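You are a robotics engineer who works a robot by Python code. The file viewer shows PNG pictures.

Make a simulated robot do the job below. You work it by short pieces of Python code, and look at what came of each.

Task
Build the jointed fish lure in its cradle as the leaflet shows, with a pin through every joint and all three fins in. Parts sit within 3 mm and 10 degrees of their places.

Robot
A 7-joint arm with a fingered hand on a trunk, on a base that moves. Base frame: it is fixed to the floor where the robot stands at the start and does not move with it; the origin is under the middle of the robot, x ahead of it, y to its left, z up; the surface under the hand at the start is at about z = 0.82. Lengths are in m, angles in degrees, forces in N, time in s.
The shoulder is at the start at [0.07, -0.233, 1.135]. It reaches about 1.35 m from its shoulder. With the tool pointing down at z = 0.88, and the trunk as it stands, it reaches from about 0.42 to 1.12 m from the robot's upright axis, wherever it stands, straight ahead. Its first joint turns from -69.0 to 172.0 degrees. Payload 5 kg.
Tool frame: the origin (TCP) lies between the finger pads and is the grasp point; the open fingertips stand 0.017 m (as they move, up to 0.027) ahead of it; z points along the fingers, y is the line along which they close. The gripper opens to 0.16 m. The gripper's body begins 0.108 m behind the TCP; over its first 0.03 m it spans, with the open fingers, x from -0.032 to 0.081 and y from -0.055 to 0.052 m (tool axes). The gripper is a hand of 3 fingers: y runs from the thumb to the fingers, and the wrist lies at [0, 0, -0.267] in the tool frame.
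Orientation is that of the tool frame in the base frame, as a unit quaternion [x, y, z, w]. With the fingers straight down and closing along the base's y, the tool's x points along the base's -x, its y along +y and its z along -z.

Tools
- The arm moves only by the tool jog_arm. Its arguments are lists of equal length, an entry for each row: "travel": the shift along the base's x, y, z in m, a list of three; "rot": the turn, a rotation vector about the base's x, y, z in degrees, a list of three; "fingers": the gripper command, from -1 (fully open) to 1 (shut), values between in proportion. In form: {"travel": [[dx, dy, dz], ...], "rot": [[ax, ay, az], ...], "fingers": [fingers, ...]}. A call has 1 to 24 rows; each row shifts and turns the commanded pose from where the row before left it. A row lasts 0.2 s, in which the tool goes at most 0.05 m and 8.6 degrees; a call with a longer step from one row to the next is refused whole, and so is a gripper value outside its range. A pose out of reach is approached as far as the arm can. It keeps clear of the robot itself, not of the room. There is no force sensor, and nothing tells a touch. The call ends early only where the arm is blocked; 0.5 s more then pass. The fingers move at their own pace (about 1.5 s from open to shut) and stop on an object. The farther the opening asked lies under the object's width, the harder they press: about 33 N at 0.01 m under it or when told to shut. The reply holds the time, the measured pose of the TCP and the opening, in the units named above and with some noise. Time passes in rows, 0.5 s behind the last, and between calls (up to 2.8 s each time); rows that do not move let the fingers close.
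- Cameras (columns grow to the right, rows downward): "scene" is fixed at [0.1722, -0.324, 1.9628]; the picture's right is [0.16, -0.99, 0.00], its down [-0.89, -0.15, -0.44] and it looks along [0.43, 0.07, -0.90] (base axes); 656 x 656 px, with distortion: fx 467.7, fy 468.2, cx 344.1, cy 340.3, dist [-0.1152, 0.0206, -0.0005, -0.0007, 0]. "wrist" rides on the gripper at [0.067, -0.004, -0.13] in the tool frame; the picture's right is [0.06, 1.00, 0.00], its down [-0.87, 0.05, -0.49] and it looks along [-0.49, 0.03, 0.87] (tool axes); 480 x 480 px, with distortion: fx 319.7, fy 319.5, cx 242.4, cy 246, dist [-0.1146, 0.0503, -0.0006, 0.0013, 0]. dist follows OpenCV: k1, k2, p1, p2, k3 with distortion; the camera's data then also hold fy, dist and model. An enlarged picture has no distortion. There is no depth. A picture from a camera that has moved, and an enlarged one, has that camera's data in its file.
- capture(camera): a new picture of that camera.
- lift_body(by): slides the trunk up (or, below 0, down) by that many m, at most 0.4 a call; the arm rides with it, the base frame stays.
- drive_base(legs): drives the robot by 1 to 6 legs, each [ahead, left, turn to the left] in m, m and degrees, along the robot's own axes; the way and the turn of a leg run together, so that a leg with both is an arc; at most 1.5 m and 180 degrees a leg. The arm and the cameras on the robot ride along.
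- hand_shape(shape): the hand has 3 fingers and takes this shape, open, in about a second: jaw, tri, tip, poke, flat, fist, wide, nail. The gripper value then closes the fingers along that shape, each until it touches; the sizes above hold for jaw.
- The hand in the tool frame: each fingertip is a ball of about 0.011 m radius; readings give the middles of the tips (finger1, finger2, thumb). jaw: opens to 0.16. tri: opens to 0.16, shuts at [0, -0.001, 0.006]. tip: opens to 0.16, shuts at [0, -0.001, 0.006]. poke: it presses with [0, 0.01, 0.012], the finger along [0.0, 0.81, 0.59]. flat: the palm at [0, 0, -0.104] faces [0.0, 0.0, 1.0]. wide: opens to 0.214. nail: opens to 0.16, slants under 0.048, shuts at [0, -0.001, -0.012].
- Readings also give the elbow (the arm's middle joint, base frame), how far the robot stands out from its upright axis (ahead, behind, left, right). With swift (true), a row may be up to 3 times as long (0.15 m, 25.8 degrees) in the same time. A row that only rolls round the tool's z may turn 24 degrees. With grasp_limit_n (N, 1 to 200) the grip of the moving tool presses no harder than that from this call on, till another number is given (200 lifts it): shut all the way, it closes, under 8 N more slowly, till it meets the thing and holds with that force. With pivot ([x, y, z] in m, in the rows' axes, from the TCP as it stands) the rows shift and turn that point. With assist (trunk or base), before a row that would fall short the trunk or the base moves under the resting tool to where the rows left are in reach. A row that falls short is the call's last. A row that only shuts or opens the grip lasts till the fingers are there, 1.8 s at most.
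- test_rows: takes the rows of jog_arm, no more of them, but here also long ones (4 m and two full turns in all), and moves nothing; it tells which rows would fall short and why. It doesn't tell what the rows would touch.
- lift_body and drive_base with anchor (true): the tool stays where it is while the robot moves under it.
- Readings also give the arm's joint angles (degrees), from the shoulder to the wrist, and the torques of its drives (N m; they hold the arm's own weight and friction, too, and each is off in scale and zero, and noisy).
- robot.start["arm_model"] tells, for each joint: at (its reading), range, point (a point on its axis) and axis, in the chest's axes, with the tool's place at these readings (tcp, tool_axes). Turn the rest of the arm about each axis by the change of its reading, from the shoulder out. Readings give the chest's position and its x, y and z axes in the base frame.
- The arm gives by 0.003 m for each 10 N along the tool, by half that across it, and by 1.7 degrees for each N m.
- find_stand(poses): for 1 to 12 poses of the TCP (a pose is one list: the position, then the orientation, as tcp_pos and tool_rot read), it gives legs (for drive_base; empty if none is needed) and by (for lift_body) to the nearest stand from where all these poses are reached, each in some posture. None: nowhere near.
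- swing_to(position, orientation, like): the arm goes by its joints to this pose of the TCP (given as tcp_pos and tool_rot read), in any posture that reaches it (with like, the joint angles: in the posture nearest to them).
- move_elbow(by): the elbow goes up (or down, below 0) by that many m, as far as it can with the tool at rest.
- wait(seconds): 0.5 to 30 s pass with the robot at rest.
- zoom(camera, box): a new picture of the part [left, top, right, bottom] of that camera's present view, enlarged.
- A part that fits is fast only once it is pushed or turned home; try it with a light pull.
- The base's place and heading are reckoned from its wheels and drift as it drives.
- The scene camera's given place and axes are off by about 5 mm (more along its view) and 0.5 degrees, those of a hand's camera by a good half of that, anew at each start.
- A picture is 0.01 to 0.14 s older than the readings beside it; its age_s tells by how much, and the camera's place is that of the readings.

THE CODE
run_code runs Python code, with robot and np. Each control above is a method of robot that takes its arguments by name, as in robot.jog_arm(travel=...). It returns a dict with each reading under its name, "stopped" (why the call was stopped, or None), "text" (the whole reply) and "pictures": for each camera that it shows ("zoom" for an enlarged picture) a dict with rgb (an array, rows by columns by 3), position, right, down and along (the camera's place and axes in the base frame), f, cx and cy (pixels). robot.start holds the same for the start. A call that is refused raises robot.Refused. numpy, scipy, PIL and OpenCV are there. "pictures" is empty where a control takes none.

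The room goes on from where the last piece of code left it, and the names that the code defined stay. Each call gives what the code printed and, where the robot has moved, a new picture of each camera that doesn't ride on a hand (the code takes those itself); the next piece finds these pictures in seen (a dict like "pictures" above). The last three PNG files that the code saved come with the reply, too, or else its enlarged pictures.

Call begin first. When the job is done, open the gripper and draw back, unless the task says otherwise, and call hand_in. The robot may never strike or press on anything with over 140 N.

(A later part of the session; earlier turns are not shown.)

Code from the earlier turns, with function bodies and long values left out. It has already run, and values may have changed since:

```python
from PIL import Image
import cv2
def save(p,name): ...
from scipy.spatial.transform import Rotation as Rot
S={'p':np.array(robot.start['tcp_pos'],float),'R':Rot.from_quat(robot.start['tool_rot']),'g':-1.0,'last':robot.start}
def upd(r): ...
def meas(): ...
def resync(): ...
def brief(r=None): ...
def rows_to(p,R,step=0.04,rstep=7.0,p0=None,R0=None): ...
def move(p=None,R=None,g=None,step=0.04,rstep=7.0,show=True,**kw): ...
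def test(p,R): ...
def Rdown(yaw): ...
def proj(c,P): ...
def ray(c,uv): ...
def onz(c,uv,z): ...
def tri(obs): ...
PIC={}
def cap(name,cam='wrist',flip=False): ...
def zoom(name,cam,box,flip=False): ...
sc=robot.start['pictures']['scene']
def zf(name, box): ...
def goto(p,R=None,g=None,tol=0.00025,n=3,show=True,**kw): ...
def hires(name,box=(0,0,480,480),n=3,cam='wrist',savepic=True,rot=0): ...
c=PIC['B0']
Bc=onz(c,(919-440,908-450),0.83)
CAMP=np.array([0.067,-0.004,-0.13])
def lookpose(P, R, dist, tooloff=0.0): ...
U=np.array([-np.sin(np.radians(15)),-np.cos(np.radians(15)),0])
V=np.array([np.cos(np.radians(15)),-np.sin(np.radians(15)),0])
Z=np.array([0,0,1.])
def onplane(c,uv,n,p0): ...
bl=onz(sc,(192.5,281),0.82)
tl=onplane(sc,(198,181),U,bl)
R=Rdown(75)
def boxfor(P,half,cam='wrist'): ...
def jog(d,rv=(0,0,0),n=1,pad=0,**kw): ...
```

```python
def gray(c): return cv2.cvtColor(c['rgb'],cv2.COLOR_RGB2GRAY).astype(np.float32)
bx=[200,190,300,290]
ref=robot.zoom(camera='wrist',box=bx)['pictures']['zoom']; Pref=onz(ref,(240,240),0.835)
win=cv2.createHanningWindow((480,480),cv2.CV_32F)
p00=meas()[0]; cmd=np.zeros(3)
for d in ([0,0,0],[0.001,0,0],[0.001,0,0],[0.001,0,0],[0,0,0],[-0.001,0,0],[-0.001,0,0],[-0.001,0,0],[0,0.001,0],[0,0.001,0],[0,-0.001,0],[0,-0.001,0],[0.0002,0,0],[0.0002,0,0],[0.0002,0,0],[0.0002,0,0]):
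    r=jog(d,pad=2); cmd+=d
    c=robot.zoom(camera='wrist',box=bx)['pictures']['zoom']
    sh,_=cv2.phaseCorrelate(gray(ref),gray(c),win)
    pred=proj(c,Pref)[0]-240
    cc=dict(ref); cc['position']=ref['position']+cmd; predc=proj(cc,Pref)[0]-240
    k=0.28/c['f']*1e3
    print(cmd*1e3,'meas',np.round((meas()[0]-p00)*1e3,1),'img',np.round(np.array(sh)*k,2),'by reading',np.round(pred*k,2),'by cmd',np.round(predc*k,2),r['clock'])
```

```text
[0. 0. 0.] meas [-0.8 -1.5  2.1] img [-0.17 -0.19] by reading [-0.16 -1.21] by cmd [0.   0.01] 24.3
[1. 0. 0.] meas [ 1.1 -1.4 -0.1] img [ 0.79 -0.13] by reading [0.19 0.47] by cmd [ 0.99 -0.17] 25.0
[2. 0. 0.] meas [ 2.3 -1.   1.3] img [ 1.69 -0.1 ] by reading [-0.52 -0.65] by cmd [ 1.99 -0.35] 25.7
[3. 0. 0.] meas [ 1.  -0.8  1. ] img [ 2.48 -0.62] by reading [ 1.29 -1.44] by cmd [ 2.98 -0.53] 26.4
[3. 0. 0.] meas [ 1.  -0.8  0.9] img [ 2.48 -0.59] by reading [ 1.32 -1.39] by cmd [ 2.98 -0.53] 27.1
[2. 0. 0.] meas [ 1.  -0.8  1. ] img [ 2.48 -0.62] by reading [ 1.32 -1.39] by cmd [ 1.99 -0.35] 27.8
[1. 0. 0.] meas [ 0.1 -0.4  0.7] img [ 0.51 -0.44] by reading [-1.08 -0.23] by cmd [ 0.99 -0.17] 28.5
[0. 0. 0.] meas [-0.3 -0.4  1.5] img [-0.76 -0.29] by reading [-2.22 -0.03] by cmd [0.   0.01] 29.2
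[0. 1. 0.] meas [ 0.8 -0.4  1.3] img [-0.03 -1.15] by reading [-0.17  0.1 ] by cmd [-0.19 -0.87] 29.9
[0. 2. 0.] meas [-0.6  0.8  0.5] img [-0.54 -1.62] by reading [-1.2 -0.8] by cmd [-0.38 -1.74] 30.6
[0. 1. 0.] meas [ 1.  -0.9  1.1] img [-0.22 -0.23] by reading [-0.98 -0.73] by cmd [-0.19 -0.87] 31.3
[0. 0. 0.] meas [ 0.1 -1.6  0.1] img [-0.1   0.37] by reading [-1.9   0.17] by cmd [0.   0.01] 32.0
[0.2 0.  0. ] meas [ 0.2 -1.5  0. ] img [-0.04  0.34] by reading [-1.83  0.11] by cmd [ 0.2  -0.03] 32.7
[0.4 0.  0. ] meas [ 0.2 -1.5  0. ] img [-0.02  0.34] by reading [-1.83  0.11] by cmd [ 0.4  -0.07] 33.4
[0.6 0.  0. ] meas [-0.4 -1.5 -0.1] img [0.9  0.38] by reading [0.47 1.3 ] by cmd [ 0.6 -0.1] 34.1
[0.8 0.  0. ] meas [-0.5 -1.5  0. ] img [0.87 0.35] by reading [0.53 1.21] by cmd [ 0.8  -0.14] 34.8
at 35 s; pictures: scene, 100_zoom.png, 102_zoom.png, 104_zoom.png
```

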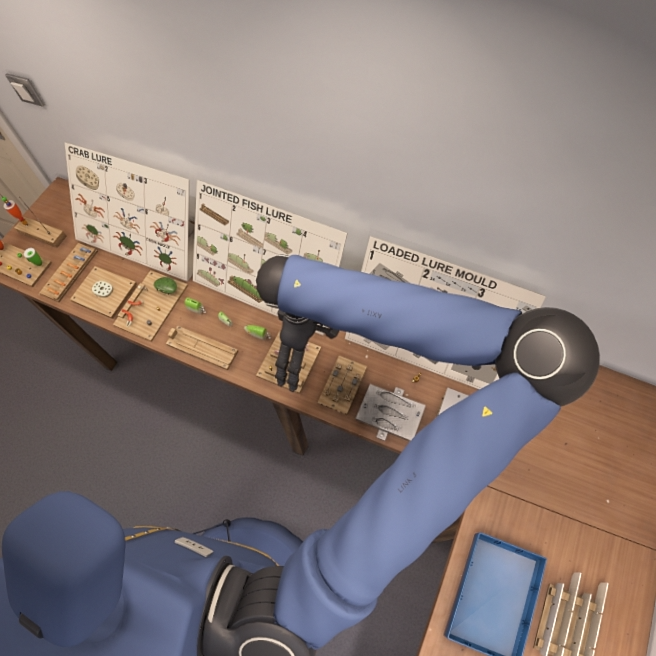

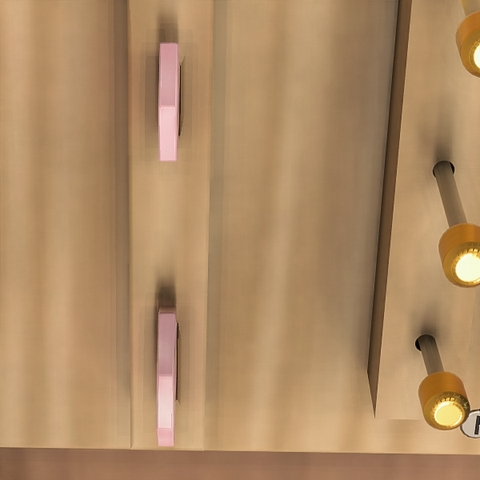

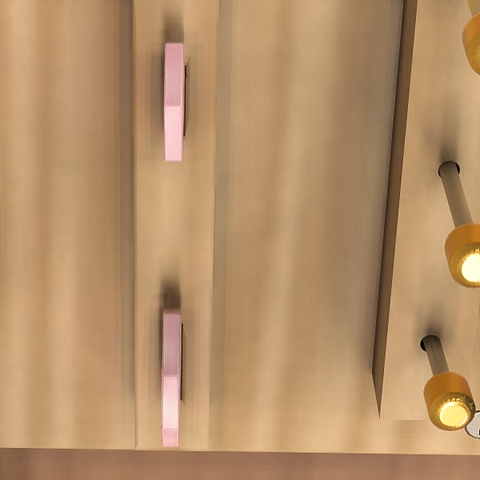

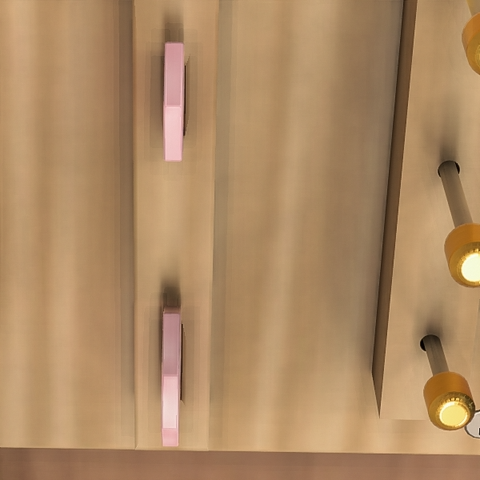

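```python
LOG=[]
def view(name,P,R,dist,half=120,n=2,rot=0,savepic=True):
    r=move(lookpose(P,R,dist),R)
    if r['stopped']: raise Exception('stopped')
    jog([0,0,0],pad=2)
    c=hires(name,boxfor(P,half),n,rot=rot,savepic=savepic); c['cmd']=(S['p'].copy(),S['R']); return c
view('B2',Bc,Rdown(140),0.26)
move([0.60,-0.1,0.97],Rdown(30))
view('B3',Bc,Rdown(-70),0.26)
Rt=Rot.from_euler('z',-15,degrees=True)*Rot.from_euler('y',-35,degrees=True)*Rot.from_quat([0,1,0,0])
print(lookpose(Bc+[0,0,0.02],Rt,0.27))
view('B4',Bc+[0,0,0.02],Rt,0.27,rot=2);
```

```text
t 37.3 stopped None tcp [0.6702, -0.1265, 0.9307] errmm [-2.7 -0.4 -0.3] rerr [ 0.07 -0.15 -0.13] w 0.1601 q [131.3, 28.8, -125.8, 117.6, -61.7, 25.1, -56.2]
t 41.6 stopped None tcp [0.5975, -0.1014, 0.9698] errmm [-2.5 -1.4 -0.2] rerr [ 0.17 -0.19 -0.2 ] w 0.1601 q [129.9, 31.6, -113.7, 125.5, -69.3, 26.1, 61.7]
t 45.0 stopped None tcp [0.6075, -0.0482, 0.9316] errmm [-2.8 -1.   0.6] rerr [-0.06  0.32 -0.37] w 0.1601 q [122.0, 26.8, -109.1, 122.5, -71.5, 21.9, 164.8]
[ 0.5244 -0.07    0.9075]
t 49.0 stopped None tcp [0.5391, -0.0673, 0.912] errmm [14.7  2.7  4.5] rerr [  4.81   5.51 -10.65] w 0.1601 q [154.1, -4.6, -137.6, 144.0, -38.4, -2.6, 151.5]
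at 50 s; pictures: scene, B2.png, B3.png, B4.png
```

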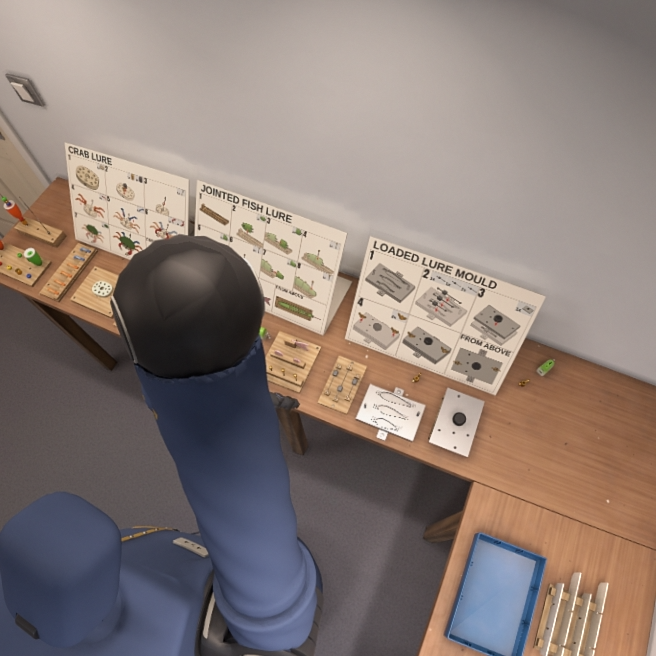

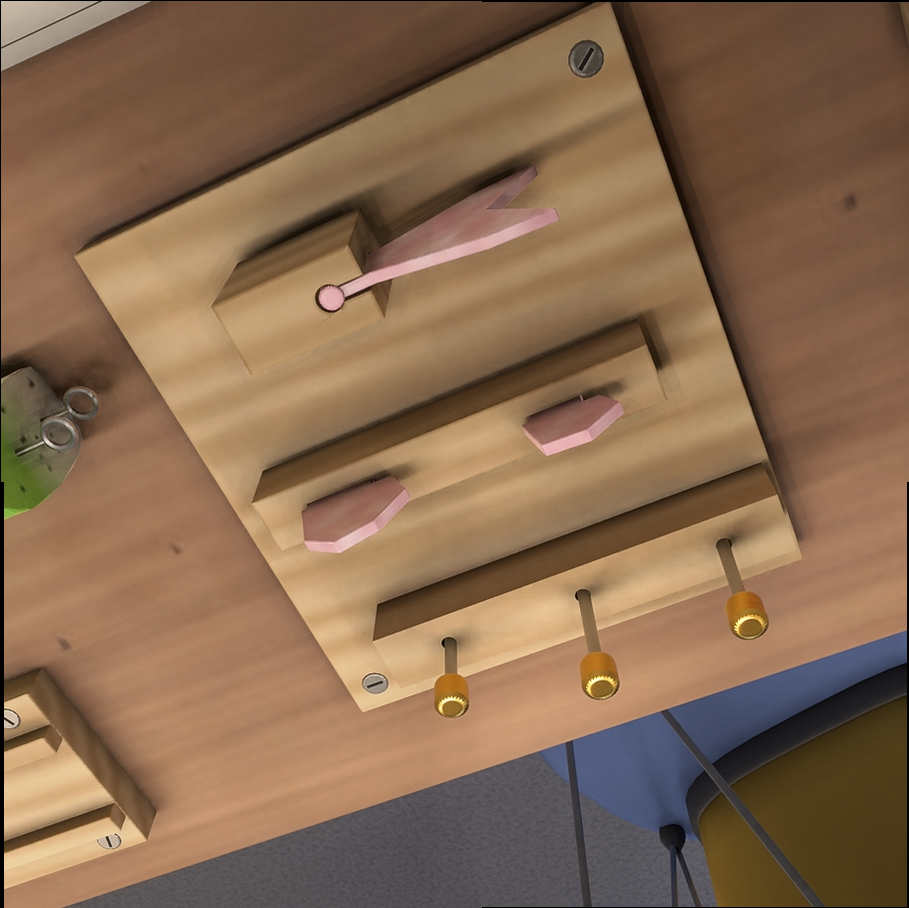

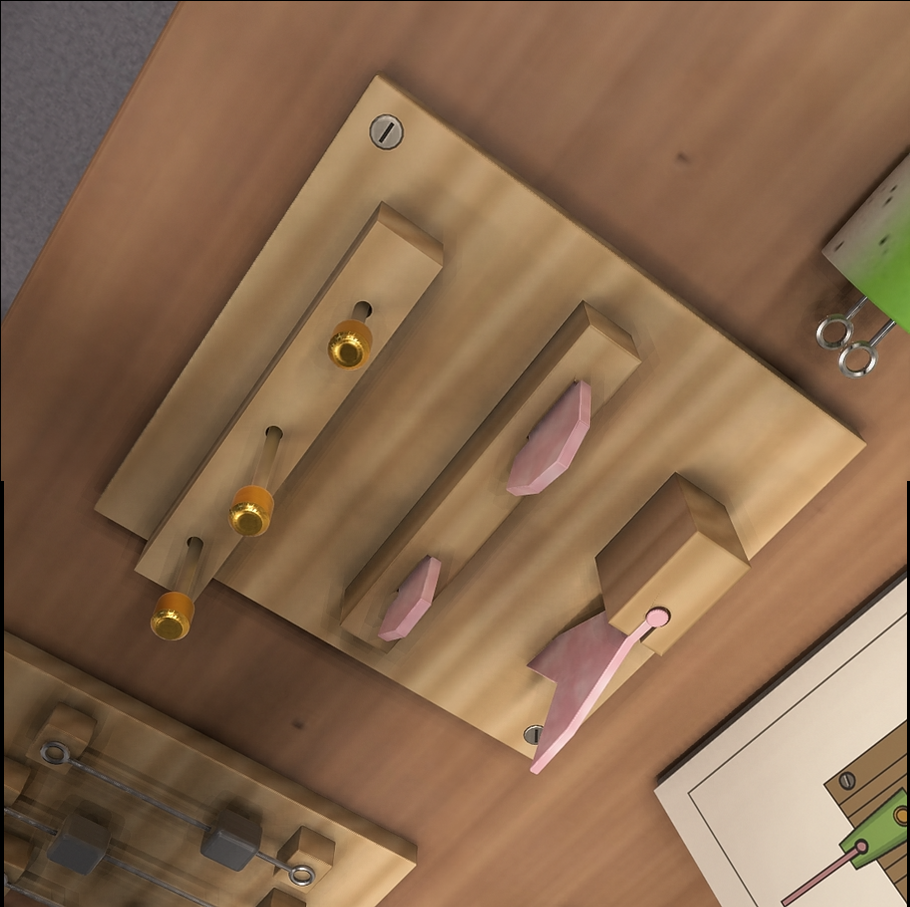

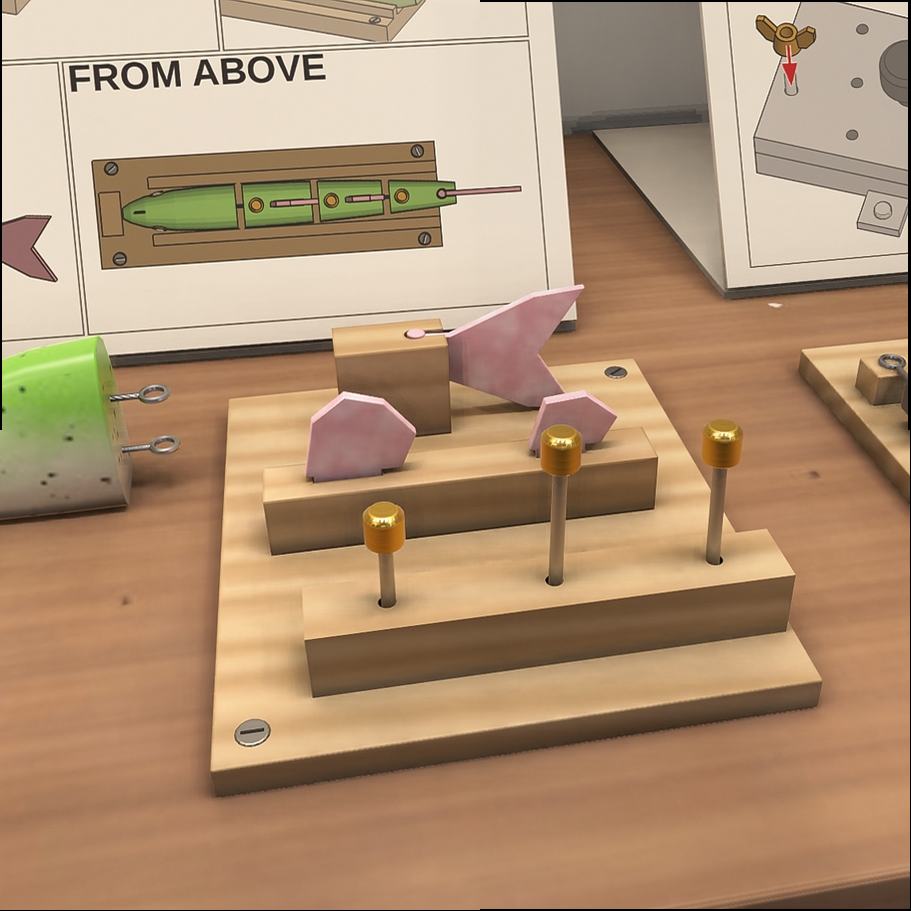

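```python
print(S['last']['text'])
resync()
def check(r):
    pm=np.array(r['tcp_pos']); e=np.linalg.norm(pm-S['p']); er=np.degrees((Rot.from_quat(r['tool_rot'])*S['R'].inv()).magnitude())
    first=[l for l in r['text'].split('\n') if not any(l.startswith(k) for k in ('clock','tcp_pos','tool_rot','grip_width','shape','fingertips','joint','elbow','trunk travel','robot x','stands out','chest'))]
    if first: print('NOTE',first)
    if r['stopped'] or e>0.009 or er>2.5 or any('short' in l for l in first):
        print('FELL SHORT/STOPPED',r['stopped'],e,er); resync(); raise Exception('move failed')
def move(p=None,R=None,g=None,step=0.04,rstep=7.0,show=True,pad=0,**kw):
    p=S['p'] if p is None else np.array(p,float); R=S['R'] if R is None else R
    if g is not None: S['g']=float(g)
    T,Q=rows_to(p,R,step,rstep); T=T+[[0,0,0]]*pad; Q=Q+[[0,0,0]]*pad
    for i in range(0,len(T),24):
        t=T[i:i+24];q=Q[i:i+24]
        r=upd(robot.jog_arm(travel=t,rot=q,fingers=[S['g']]*len(t),**kw))
        for a,b in zip(t,q):
            S['p']=S['p']+np.array(a); S['R']=Rot.from_rotvec(b,degrees=True)*S['R']
        check(r)
    LOG.append((S['p'].copy(),S['R'],meas(),r['joint angles']))
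    if show: brief(r)
    return r
move([0.58,-0.03,0.97],Rdown(-15))
Cc=onz(sc,(203,346),0.83); print(Cc)
view('C0',Cc,Rdown(-15),0.27,half=140,rot=2);
view('C1',Cc,Rdown(75),0.25,half=140);
```

```text
clock: 49.7
tcp_pos: [0.5389, -0.0672, 0.912]
tool_rot: [0.222, 0.944, -0.033, 0.242]
grip_width: 0.1601
shape: jaw
fingertips: [[0.0149, 0.0899, 0.0054], [-0.0153, 0.0901, 0.0059], [0.0003, -0.0926, 0.005]]
joint angles: [154.0, -4.5, -137.6, 144.0, -38.5, -2.6, 151.5]
joint torques: [27.44, 11.05, 2.69, -4.82, -1.39, -0.37, 0.05]
elbow: [0.3358, -0.1626, 1.622]
joints allow a turn about the tool's z of: [20.0, -320.0]
trunk travel left (down, up): [-0.525, 0.415]
robot x, y, heading: [0.0003, 0.0018, 0.1]
stands out: [0.61, 0.28, 0.28, 0.309]
chest position: [0.0022, -0.0015, 1.1343]
chest axes: [[1.0, 0.0, -0.0029], [0.0, 1.0, 0.0015], [0.0029, -0.0015, 1.0]]
t 51.7 stopped None tcp [0.5819, -0.0297, 0.9711] errmm [1.9 0.3 1.1] rerr [-0.01 -0.11 -0.17] w 0.1601 q [142.3, 18.2, -127.9, 125.4, -47.6, 30.2, 117.2]
[0.6395 0.1413 0.83  ]
t 53.8 stopped None tcp [0.5847, 0.1531, 0.9397] errmm [ 0.8  0.4 -0.2] rerr [-0.01 -0.11 -0.17] w 0.1601 q [135.3, 1.6, -120.1, 113.6, -46.4, 30.8, 127.0]
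t 57.6 stopped None tcp [0.6301, 0.0949, 0.9226] errmm [0.2 0.2 0.5] rerr [ 0.41  0.03 -0.21] w 0.1601 q [137.4, 3.6, -129.7, 113.8, -39.4, 30.5, 32.5]
at 58 s; pictures: scene, C0.png, C1.png
```

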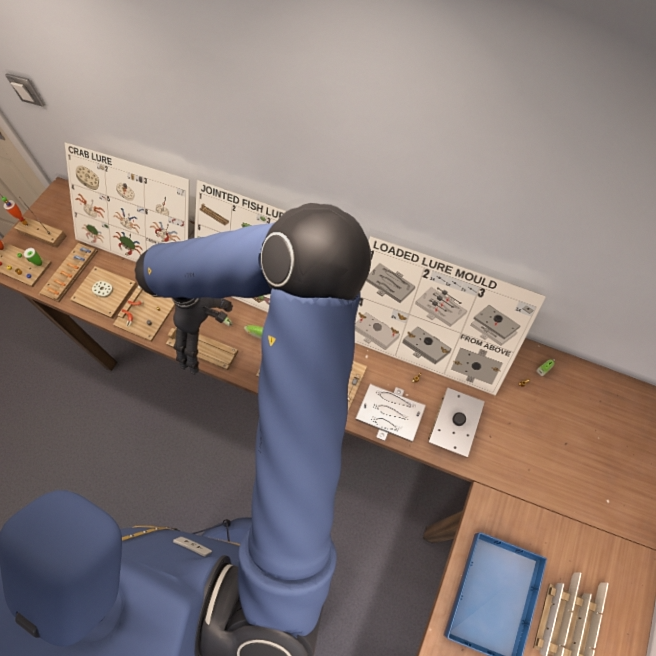

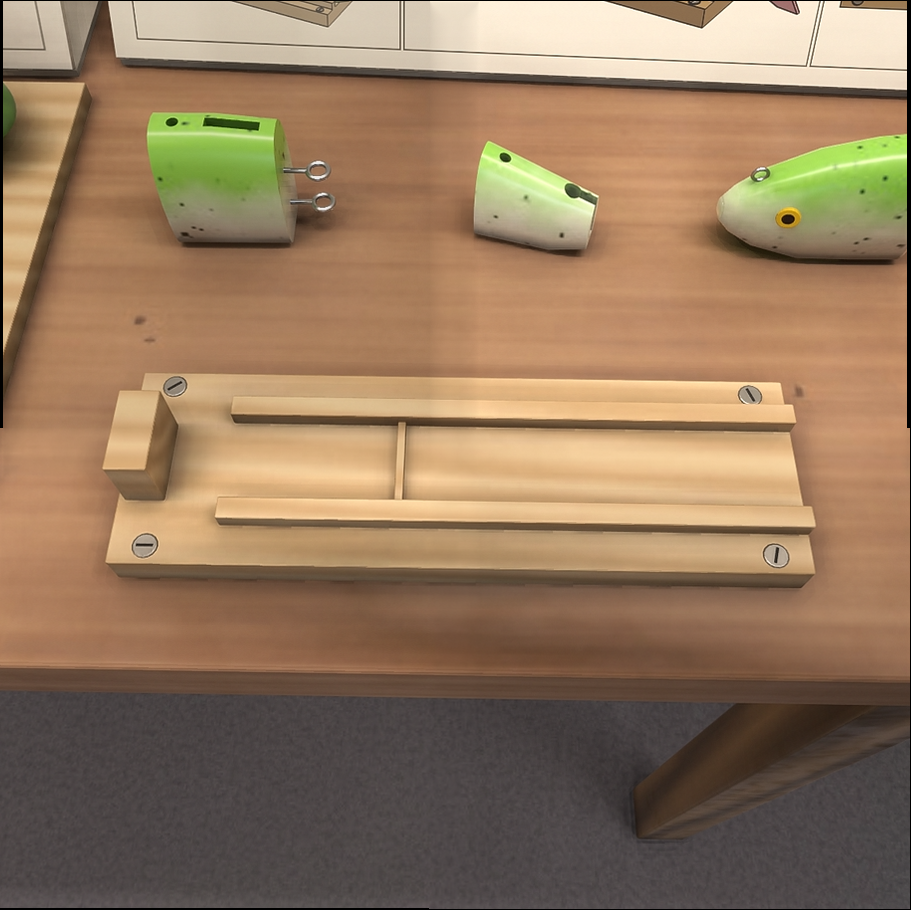

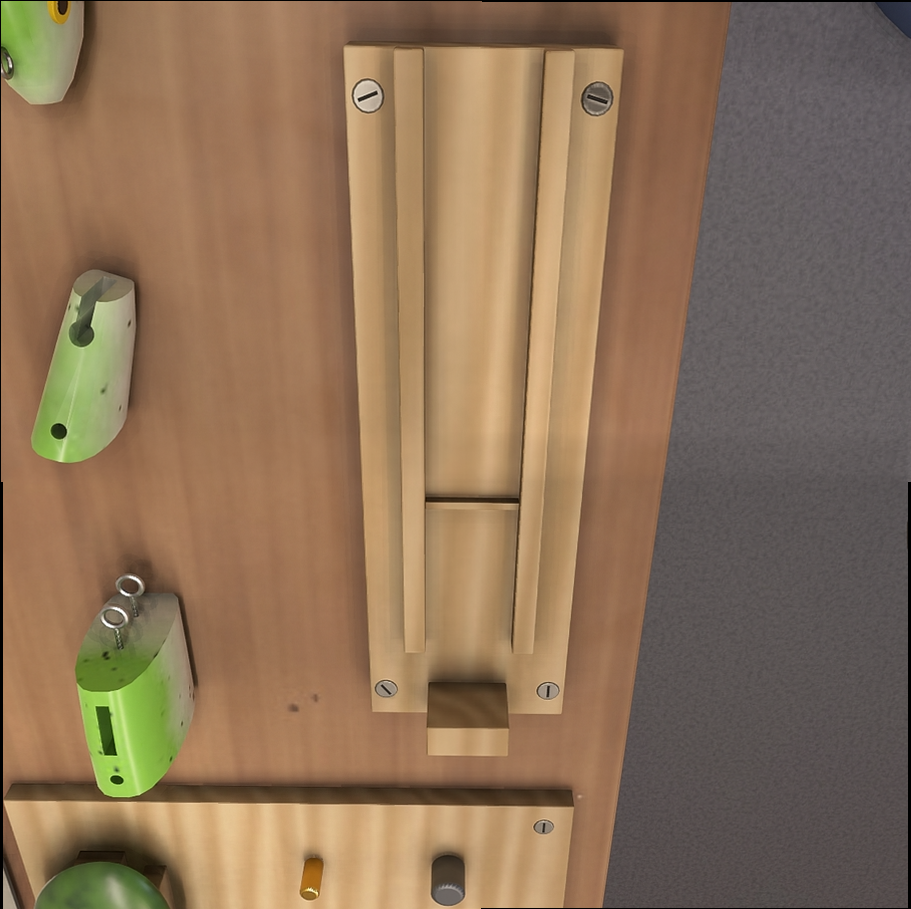

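```python
Cm=Cc+V*0.04
view('C2',Cm,Rdown(150),0.26,half=150);
move([0.62,0.14,0.96],Rdown(40))
view('C3',Cm,Rdown(-55),0.26,half=150);
Rt2=Rot.from_euler('z',-15,degrees=True)*Rot.from_euler('y',-30,degrees=True)*Rot.from_quat([0,1,0,0])
view('C4',Cm+[0,0,0.01],Rt2,0.25,half=150,rot=2);
```

```text
t 61.0 stopped None tcp [0.725, 0.1056, 0.9323] errmm [ 0.2 -2.   1.3] rerr [ 0.03  0.11 -0.13] w 0.1601 q [132.0, 2.4, -129.2, 100.1, -46.9, 35.3, -53.4]
t 65.3 stopped None tcp [0.6209, 0.1393, 0.9588] errmm [ 0.9 -0.7 -1.2] rerr [ 0.37 -0.35 -0.48] w 0.1601 q [125.1, 7.6, -108.6, 109.2, -65.3, 27.8, 62.7]
t 68.5 stopped None tcp [0.6474, 0.171, 0.9312] errmm [ 1.7 -0.8  0.2] rerr [-0.15  0.21 -0.44] w 0.1601 q [118.2, 4.8, -105.0, 102.7, -71.6, 24.7, 153.7]
t 71.9 stopped None tcp [0.5938, 0.1501, 0.8956] errmm [ 0.6 -0.7 -0.5] rerr [ 0.22 -0.35 -0.64] w 0.1601 q [129.7, -8.0, -112.8, 122.2, -70.2, 0.7, 141.1]
at 73 s; pictures: scene, C2.png, C3.png, C4.png
```

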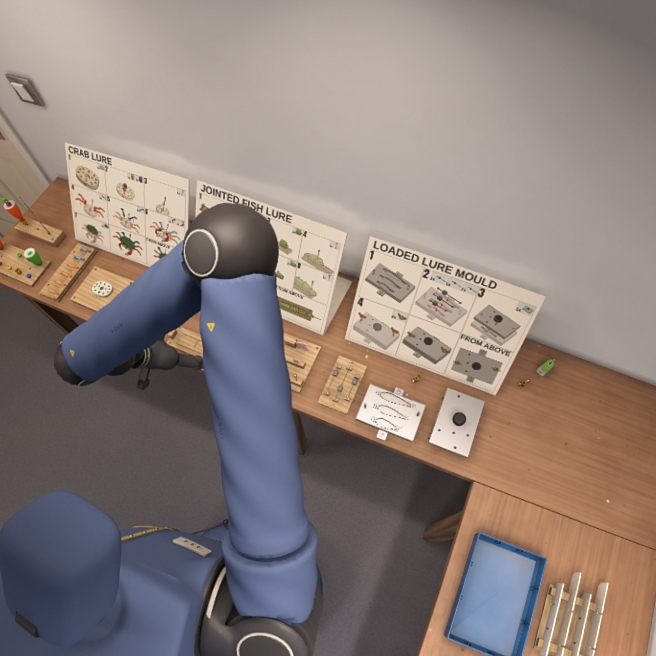

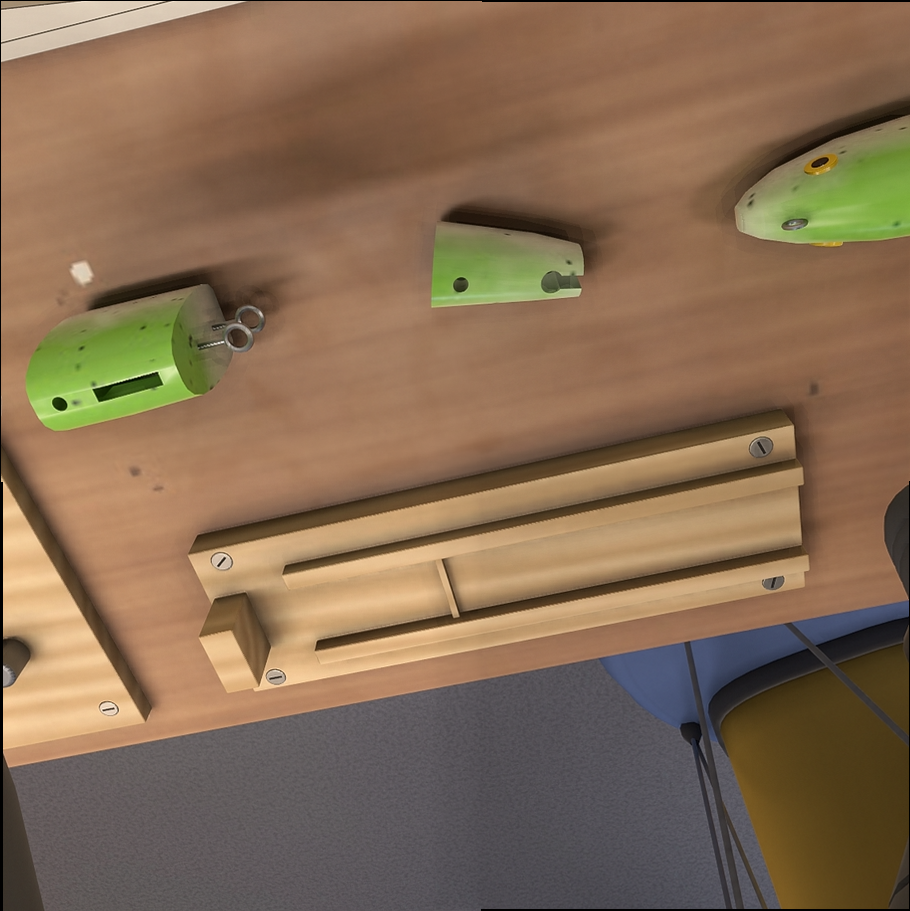

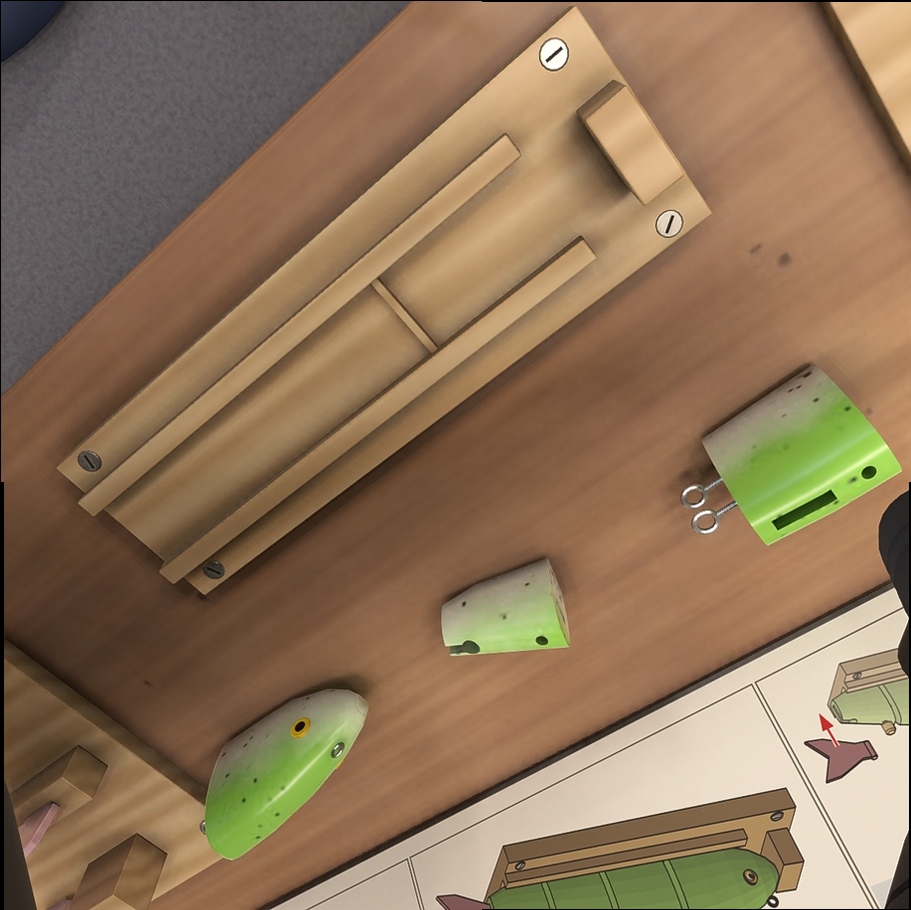

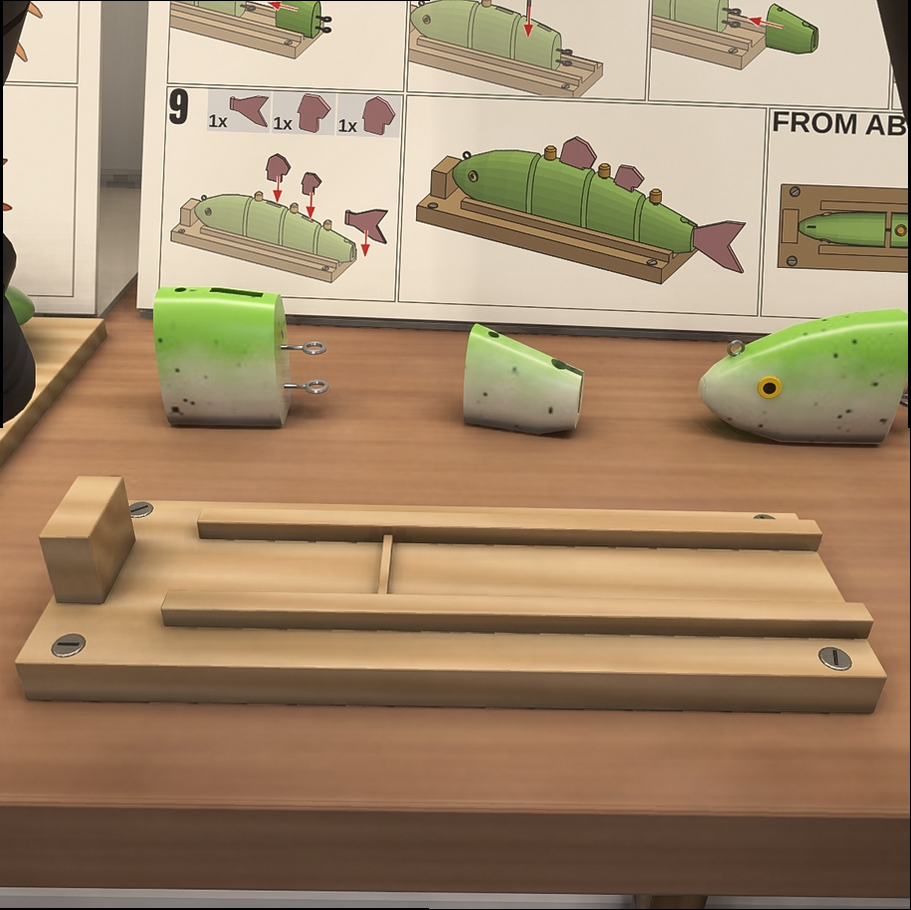

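```python
ROT={'B0':2,'B4':2,'C0':2,'C4':2}
OBS={
'sHF':dict(C0=(175,386),C1=(386,689),C2=(221.5,561),C3=(669,223.5),C4=(139,509)),
'sHN':dict(C0=(144.5,545),C1=(548,691),C2=(275.5,677),C3=(554,54),C4=(68,645)),
'sTF':dict(C0=(750,395.5),C1=(368,96),C2=(761,447),C3=(213,569.5),B1=(536,902),B2=(9,718)),
'sTN':dict(C0=(776,556),C1=(597,98.5),C2=(773,581.5),C3=(90,460.5),C4=(835,658.5),B1=(711,905),B2=(108.5,840)),
'cHF':dict(C0=(145,373),C1=(372,712),C2=(189,554),C3=(712,212)),
'cHN':dict(C0=(106,562),C1=(562,714),C3=(575,6),C4=(15,663)),
'cTF':dict(C0=(780,383),C1=(344,45),C2=(794,427),C3=(204,595),B1=(519,877)),
'cTN':dict(C0=(815,574),C1=(624,49),C2=(804,587),C3=(56,468),C4=(887,677),B1=(730,881),B2=(148,840)),
'nBF':dict(C0=(120,390),C1=(428,755),C2=(199,637),C3=(684,175),C4=(79,476)),
'nFF':dict(C0=(158,391),C1=(427,728),C2=(233,629),C3=(644,205),C4=(122,477)),
'nBN':dict(C0=(103,469),C1=(507,756),C2=(226,692),C3=(625,87),C4=(39,537)),
'nFN':dict(C0=(144,470),C1=(509,728),C2=(259,685),C3=(585,120),C4=(87,538)),
'rFHo':dict(C0=(233,396),C1=(405,653),C3=(597,259),C4=(201,509)),
'rFHi':dict(C0=(231,414),C1=(424,653),C3=(584,240),C4=(197,521)),
'rFTo':dict(C0=(793,405),C1=(394,50),C3=(174,584),C4=(816,520)),
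'rFTi':dict(C0=(796,424),C1=(423,50),C3=(160,573),C4=(822,534)),
'rNHi':dict(C0=(217,497),C1=(513,653),C3=(521,155),C4=(166,592)),
'rNHo':dict(C0=(215,517),C1=(533,654),C3=(505,134),C4=(161,609)),
'rNTi':dict(C0=(813,507),C1=(545,51),C3=(94,516),C4=(865,604)),
'rNTo':dict(C0=(816,527),C1=(574,52),C3=(78,501),C4=(873,621)),
'ribF_t':dict(C0=(406,422),C1=(425,503),C4=(392,535)),
'ribF_h':dict(C0=(398,422),C1=(425,509),C4=(383,535)),
's2hole':dict(C0=(171.5,121.5),C1=(117,779.5),C2=(59.5,403.5),C3=(869,472),C4=(180,289.5)),
's2eU':dict(C0=(317,169.5),C1=(114,616),C2=(238,337),C3=(705,521),C4=(314,347.5)),
's2eL':dict(C0=(323,201.5),C1=(130,585),C2=(250,319),C3=(693,496),C4=(316,386)),
's2sFF':dict(C0=(204,117),C1=(101,755),C2=(93,389),C3=(838,502)),
's2sFN':dict(C0=(203,126),C1=(116,756),C2=(97,401),C3=(832,490)),
's2sRF':dict(C0=(259,122),C1=(96,706),C2=(158,372),C3=(778,532)),
's2sRN':dict(C0=(259,131),C1=(111,706),C2=(162,385),C3=(772,520)),
's4hole':dict(C0=(505,157.5),C1=(59,431),C2=(460.5,284.5),C3=(542,640),C4=(493,334)),
's4key':dict(C0=(573,190),C1=(81.5,335),C2=(552,282),C3=(470,647),C4=(558,364)),
'hring':dict(C0=(760,174),C2=(795,224),C3=(338,750),C4=(736,348)),
'hpupN':dict(C0=(788.5,218.5),C3=(299.5,727),C4=(769.5,387.5)),
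'hnose':dict(C0=(721,208),C3=(360,708),C4=(703,384),C2=(737,218)),
'heU':dict(B0=(113,216),B1=(267,744),B2=(60,434),B3=(858,358),B4=(153,393)),
'heL':dict(B0=(127.5,249),B1=(276,703),B2=(82,403),B3=(834,331),B4=(165,444)),
'bN':dict(B0=(177,711.5),B1=(680.5,625),B2=(374.5,683.5),B3=(386.5,132),B4=(252,732)),
'bF':dict(B0=(672.5,192.5),B1=(140,189.5),B2=(586,59),B3=(535,734.5),B4=(616,372.5)),
'kHF':dict(B0=(209,158),B1=(162,641),B2=(75,256),B3=(867,443),B4=(229,398)),
'kTF':dict(B0=(702,168),B1=(98,150),B4=(633,359)),
'kHN':dict(B0=(134,752),B1=(708,650),B2=(362,711),B3=(378,75),B4=(211,772)),
'kTN':dict(B0=(754,766),B1=(777,162),B2=(802,558),B3=(94,510),B4=(822,680)),
'sp1':dict(B0=(75,461),B1=(461,699.5),B2=(176,548),B3=(683,157),B4=(125,601),C3=(147.5,683)),
'sp2':dict(B1=(507,820),B2=(63.5,643),C0=(799,391),C2=(813.5,388)),
'sp3':dict(B0=(863,405),B2=(851,202),B3=(298,724),B4=(814,474)),
'sp4':dict(C0=(139.5,320),C1=(293.5,708),C2=(135,471),C3=(784,259.5)),
'sp5':dict(C0=(150,340),C1=(315,698),C2=(157.5,488),C3=(755,248)),
'pS':dict(B0=(313,595),B1=(656.5,616.5),B2=(452,704),B3=(348,350),B4=(383,508)),
'pL':dict(B0=(511,572),B1=(675,499),B2=(600.5,685),B3=(249,518),B4=(561,430)),
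'pM':dict(B0=(698,578),B1=(690,330),B2=(750,625),B3=(170,624),B4=(723,425)),
'hS':dict(B1=(640,562),B2=(449,643),B3=(363,309),B4=(387,603)),
'hL':dict(B0=(496,626),B1=(653,423),B2=(583,596),B3=(274,433),B4=(554,581)),
'hM':dict(B0=(675,631),B1=(670,264),B2=(724,544),B3=(194,543),B4=(714.5,561)),
'tfBead':dict(B0=(420.5,185.5),B1=(217,514.5),B2=(331,297.5),B3=(658,617),B4=(416,333.5)),
'tfU':dict(B0=(634,166),B1=(187,326),B2=(557,215),B3=(534,771),B4=(582,287)),
'tfL':dict(B0=(606,250),B1=(223,271),B2=(535,171),B3=(530,666)),
}
def unrot(n,uv):
    H,W=PIC[n]['rgb'].shape[:2]
    return np.array([W-1-uv[0],H-1-uv[1]],float) if ROT.get(n)==2 else np.array(uv,float)
def camR(c):
    M=np.stack([c['right'],c['down'],c['along']],1); u,_,vt=np.linalg.svd(M); return Rot.from_matrix(u@vt)
def setpose(c,p,R):
    c=dict(c); M=R.as_matrix(); c['position']=np.array(p); c['right'],c['down'],c['along']=M[:,0],M[:,1],M[:,2]; return c
def applyc(c,x):  # x: translation(cam axes), rotvec (cam axes)
    R=camR(c); return setpose(c,np.array(c['position'])+R.apply(x[:3]),R*Rot.from_rotvec(x[3:6]))
names=sorted({n for o in OBS.values() for n in o}); pts=list(OBS)
P0=np.array([tri([(PIC[n],unrot(n,uv)) for n,uv in OBS[k].items()])[0] for k in pts])
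from scipy.optimize import least_squares
idx={n:[(i,unrot(n,OBS[k][n])) for i,k in enumerate(pts) if n in OBS[k]] for n in names}
LEV=np.array([0,0.0,0.146])
def res(x,ret=False):
    he=x[:6]; out=[he[:3]/0.003,he[3:]/0.006]; P=x[6+6*len(names):].reshape(-1,3); cams={}; rr={}
    for j,n in enumerate(names):
        d=x[6+6*j:12+6*j]; c=applyc(applyc(PIC[n],he),d); cams[n]=c
        e=proj(c,P[[i for i,_ in idx[n]]])-np.array([u for _,u in idx[n]]); rr[n]=e
        out+= [e.ravel()/0.7,(d[:3]+np.cross(d[3:],LEV))/0.0008,d[3:]/0.003]
    return (cams,P,rr) if ret else np.concatenate(out)
x0=np.concatenate([np.zeros(6+6*len(names)),P0.ravel()])
sol=least_squares(res,x0,loss='soft_l1',x_scale=0.001)
cams,P,rr=res(sol.x,True); HE=sol.x[:6].copy()
print('HE',HE[:3]*1e3,np.degrees(HE[3:]))
for j,n in enumerate(names):
    d=sol.x[6+6*j:12+6*j]; print(n,np.round(d[:3]*1e3,2),np.round(np.degrees(d[3:]),2),'rms',np.sqrt((rr[n]**2).mean()).round(2),[(pts[i],e.round(1)) for (i,_),e in zip(idx[n],rr[n]) if np.abs(e).max()>2.2])
MAP=dict(zip(pts,P)); CAMS=cams
a=(MAP['cTF']+MAP['cTN']+MAP['sTF']+MAP['sTN']-MAP['cHF']-MAP['cHN']-MAP['sHF']-MAP['sHN']); print(a/np.linalg.norm(a)); a[2]=0; U=a/np.linalg.norm(a); V=np.cross(Z,U)
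YAW=np.degrees(np.arctan2(V[1],V[0])); print('yaw',YAW)
O=(MAP['nFF']+MAP['nFN'])/2; O[2]=np.mean([MAP[k][2] for k in ('cTF','cTN','cHF','cHN')]); print(O)
def L(P): return (np.array(P)-O)@np.stack([U,V,Z],1)*1e3
def W(u,v,z): return O+(u*U+v*V+z*Z)/1e3
for k in pts: print(k,L(MAP[k]).round(2))
```

```text
HE [0.7954 0.4271 1.0548] [-0.0866 -0.419   0.0125]
B0 [-0.87 -1.1   0.13] [-0.11 -0.04 -0.04] rms 0.48 []
B1 [-0.86  0.08  0.01] [-0.05 -0.03  0.02] rms 0.65 []
B2 [0.11 0.08 0.11] [0.04 0.14 0.09] rms 0.6 []
B3 [-0.04  0.72 -1.12] [ 0.12 -0.03  0.07] rms 0.83 [('pM', array([-0.1,  2.4]))]
B4 [ 0.99 -0.36  0.7 ] [-0.09  0.   -0.09] rms 0.75 [('pS', array([-0.3, -2.3])), ('pL', array([-0.1, -2.6]))]
C0 [0.27 0.64 0.57] [ 0.03 -0.01 -0.  ] rms 0.66 [('hnose', array([-0.3,  3.3]))]
C1 [0.95 0.37 0.12] [ 0.04 -0.11 -0.03] rms 0.48 []
C2 [ 0.09 -0.24 -0.55] [-0.16 -0.01 -0.02] rms 0.8 [('hnose', array([4.1, 0.4]))]
C3 [-0.46  0.01 -0.66] [ 0.05 -0.02 -0.07] rms 0.63 []
C4 [-0.12 -0.72  0.37] [0.08 0.04 0.07] rms 0.45 []
[-0.2207 -0.9753  0.0002]
yaw -12.75179363431838
[0.653  0.2189 0.8312]
sHF [-3.03 25.    0.48]
sHN [ -3.06 -24.94   0.48]
sTF [166.93  24.95   0.24]
sTN [166.83 -25.     0.41]
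cHF [-12.96  29.68  -0.21]
cHN [-12.63 -29.82  -0.03]
cTF [176.75  29.76   0.14]
cTN [176.62 -29.8    0.1 ]
nBF [-10.59  11.74  20.18]
nFF [-0.02 11.78 19.96]
nBN [-10.6  -11.75  19.92]
nFN [  0.02 -11.78  19.72]
rFHo [15.92 18.8   5.79]
rFHi [16.12 13.08  5.96]
rFTo [176.62  18.75   6.12]
rFTi [176.55  12.84   5.98]
rNHi [ 15.94 -12.92   5.57]
rNHo [ 16.26 -18.91   5.94]
rNTi [176.93 -12.71   5.6 ]
rNTo [176.58 -18.69   5.87]
ribF_t [65.8  12.67  3.21]
ribF_h [63.55 12.74  3.  ]
s2hole [-7.53 98.24 33.92]
s2eU [34.51 98.15 14.3 ]
s2eL [34.5  98.07 -0.28]
s2sFF [  2.64 100.26  34.82]
s2sFN [ 2.07 96.75 34.27]
s2sRF [18.89 99.82 32.97]
s2sRN [18.49 96.27 32.53]
s4hole [94.3  99.34 20.15]
s4key [116.17  92.32  13.29]
hring [174.41  94.3   19.71]
hpupN [184.58  84.54  10.37]
hnose [165.78  94.44   5.38]
heU [238.33  95.62  16.88]
heL [238.42  95.65   0.89]
bN [261.9   -7.14  -3.38]
bF [369.83 116.79  -3.44]
kHF [254.01 124.5   -3.91]
kTF [377.62 124.52  -3.81]
kHN [254.08 -14.87  -4.13]
kTN [377.63 -14.86  -3.63]
sp1 [230.61  47.68 -11.78]
sp2 [186.65  34.03 -11.77]
sp3 [412.22  64.89 -11.3 ]
sp4 [-22.74  56.8  -11.68]
sp5 [-18.22  49.25 -11.8 ]
pS [291.6    7.2   36.08]
pL [326.86   8.93  48.37]
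pM [359.82   9.21  45.79]
hS [290.78   7.72  12.54]
hL [325.74   7.68  12.59]
hM [360.91   7.67  12.32]
tfBead [308.11 100.89  24.51]
tfU [354.43 100.81  34.37]
tfL [352.42 100.78  -3.59]
at 73 s; pictures: none, as the robot has not moved
```

```python
R0=Rdown(YAW+90)
move(W(120,0,150),Rdown(YAW)); move(W(120,0,150),R0)
ims=[]
for sh in ('jaw','tri','tip','nail'):
    r=upd(robot.hand_shape(shape=sh)); print(sh,r['fingertips'],r['grip_width'])
    row=[]
    for g in (0.5,0.85):
        S['g']=g; r=jog([0,0,0],pad=1); r=jog([0,0,0],pad=3); print(g,r['fingertips'],r['grip_width'])
        row.append(robot.capture(camera='wrist')['pictures']['wrist']['rgb'])
    ims.append(np.concatenate(row,0))
    S['g']=-1
Image.fromarray(np.concatenate(ims,1)).save('a.png')
```

```text
t 74.2 stopped None tcp [0.6248, 0.103, 0.9805] errmm [-1.7  1.1 -0.7] rerr [-0.13 -0.1  -0.33] w 0.1601 q [128.2, 10.6, -110.5, 110.7, -64.6, 30.3, 113.2]
t 77.3 stopped None tcp [0.6267, 0.102, 0.9799] errmm [ 0.2  0.1 -1.3] rerr [ 0.27  0.21 -0.32] w 0.1601 q [135.2, 8.0, -119.4, 111.6, -52.8, 33.8, 26.2]
jaw [[0.0149, 0.0899, 0.0054], [-0.0153, 0.0901, 0.0059], [0.0003, -0.0926, 0.005]] 0.1601
0.5 [[0.0152, 0.0295, 0.0057], [-0.0152, 0.0297, 0.0061], [-0.0003, -0.0329, 0.0051]] 0.04
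0.85 [[0.0144, 0.0153, 0.0061], [-0.0148, 0.0162, 0.0067], [0.0009, -0.0181, 0.0054]] 0.0124
tri [[0.0146, 0.088, 0.008], [-0.0148, 0.0877, 0.0072], [0.0003, -0.089, 0.0058]] 0.1588
0.5 [[0.0148, 0.0297, 0.0058], [-0.0154, 0.03, 0.0059], [-0.0004, -0.032, 0.0055]] 0.0399
0.85 [[0.0142, 0.0158, 0.0066], [-0.0154, 0.0159, 0.0076], [0.0, -0.0176, 0.0051]] 0.0113
tip [[0.0149, 0.0893, 0.0063], [-0.015, 0.0893, 0.0063], [-0.0001, -0.0898, 0.0065]] 0.1597
0.5 [[0.0143, 0.0297, 0.0063], [-0.0147, 0.0302, 0.0061], [0.0009, -0.0314, 0.005]] 0.0394
0.85 [[0.0146, 0.0156, 0.0058], [-0.0154, 0.0164, 0.0057], [-0.0003, -0.0164, 0.0054]] 0.0116
nail [[0.015, 0.0882, 0.0072], [-0.0152, 0.0882, 0.0062], [0.0001, -0.09, 0.0064]] 0.1594
0.5 [[0.0152, 0.0316, -0.0118], [-0.014, 0.0306, -0.0119], [0.0002, -0.0306, -0.013]] 0.0401
0.85 [[0.0145, 0.0156, -0.0108], [-0.0151, 0.0161, -0.011], [-0.0002, -0.0177, -0.013]] 0.0107
at 105 s; pictures: scene, a.png
```

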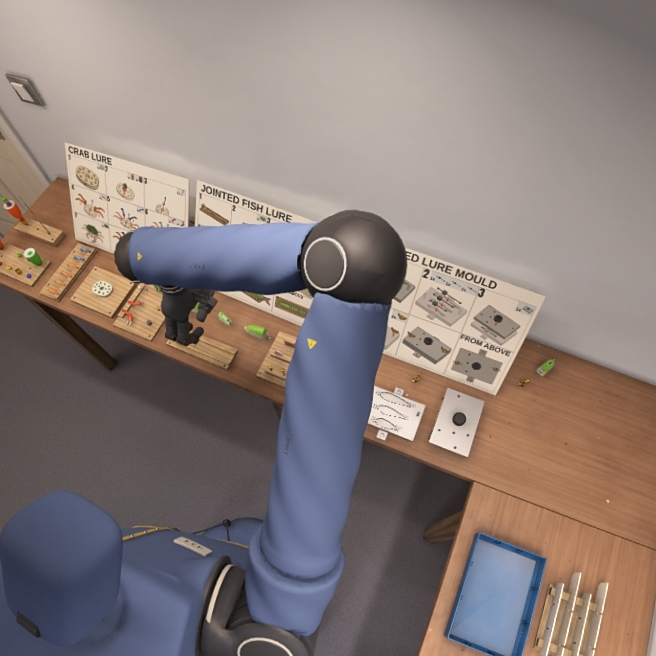

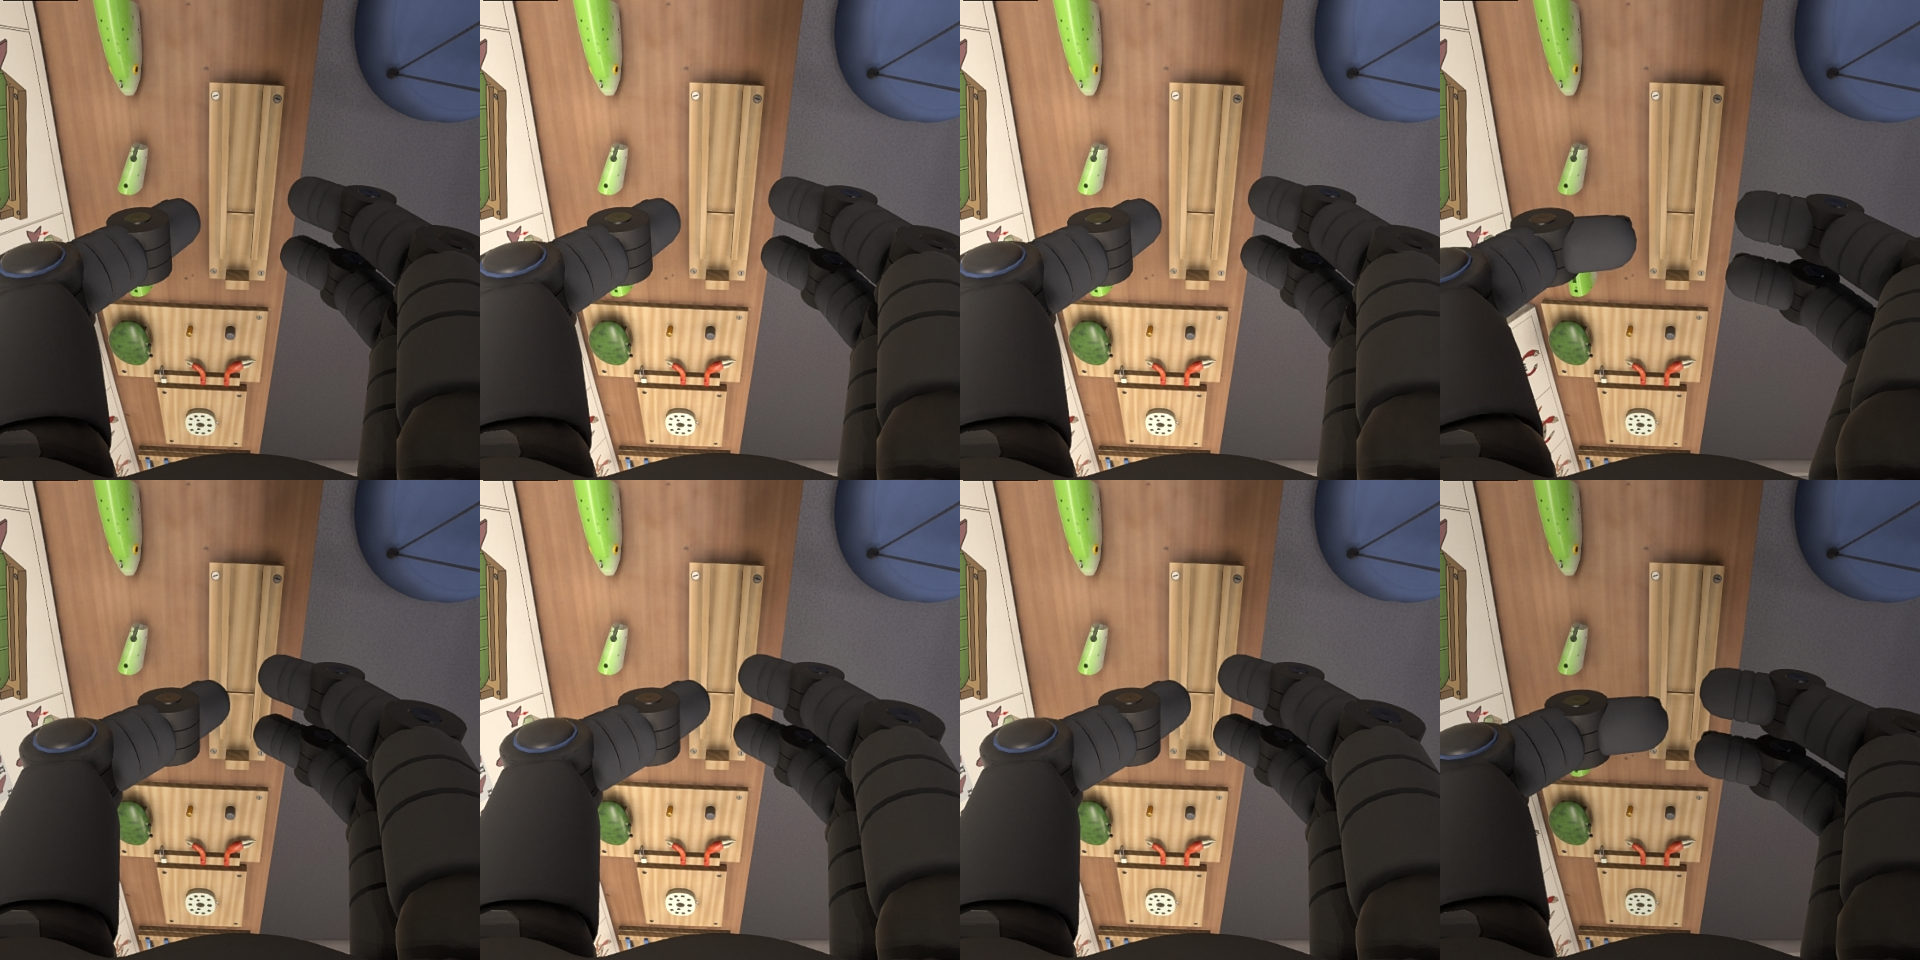

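```python
ims=[]
for sh in ('nail','tip','tri'):
    if sh!='nail': r=upd(robot.hand_shape(shape=sh))
    row=[]
    for g in (0.95,1.0):
        S['g']=g; r=jog([0,0,0]); r=jog([0,0,0],pad=3); print(sh,g,r['fingertips'],r['grip_width'])
        c=robot.zoom(camera='wrist',box=[170,150,330,310])['pictures']['zoom']
        im=np.clip((c['rgb']/255.)**0.6*255,0,255).astype(np.uint8).copy()
        pm,Rm=meas(); cc=applyc(c,HE)
        for f in r['fingertips']:
            Pw=pm+Rm.apply(f); uv=proj(cc,Pw)[0]; rad=c['f']*0.011/np.linalg.norm(Pw-cc['position'])
            cv2.circle(im,(int(uv[0]),int(uv[1])),int(rad),(255,0,0),1)
        row.append(im)
    ims.append(np.concatenate(row,0))
Image.fromarray(np.concatenate(ims,1)).save('a.png')
zoom('b','scene',[140,270,240,370]);
```

```text
nail 0.95 [[0.0157, 0.0124, -0.0109], [-0.0147, 0.0119, -0.0119], [-0.0001, -0.0149, -0.0129]] 0.0031
nail 1.0 [[0.0159, 0.005, -0.0133], [-0.0152, 0.0049, -0.0132], [0.0002, -0.0056, -0.0146]] 0.0002
tip 0.95 [[0.0151, 0.012, 0.0066], [-0.0156, 0.0117, 0.0056], [0.0004, -0.0137, 0.0052]] 0.0047
tip 1.0 [[0.0142, 0.0041, 0.0034], [-0.015, 0.0041, 0.0043], [0.0002, -0.0032, 0.0019]] 0.0
tri 0.95 [[0.0142, 0.0119, 0.0057], [-0.0154, 0.0123, 0.0057], [-0.0005, -0.0137, 0.0049]] 0.0042
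tri 1.0 [[0.0147, 0.0035, 0.0046], [-0.0151, 0.0034, 0.0039], [-0.0008, -0.0039, 0.0032]] 0.0
at 129 s; pictures: scene, a.png, b.png
```

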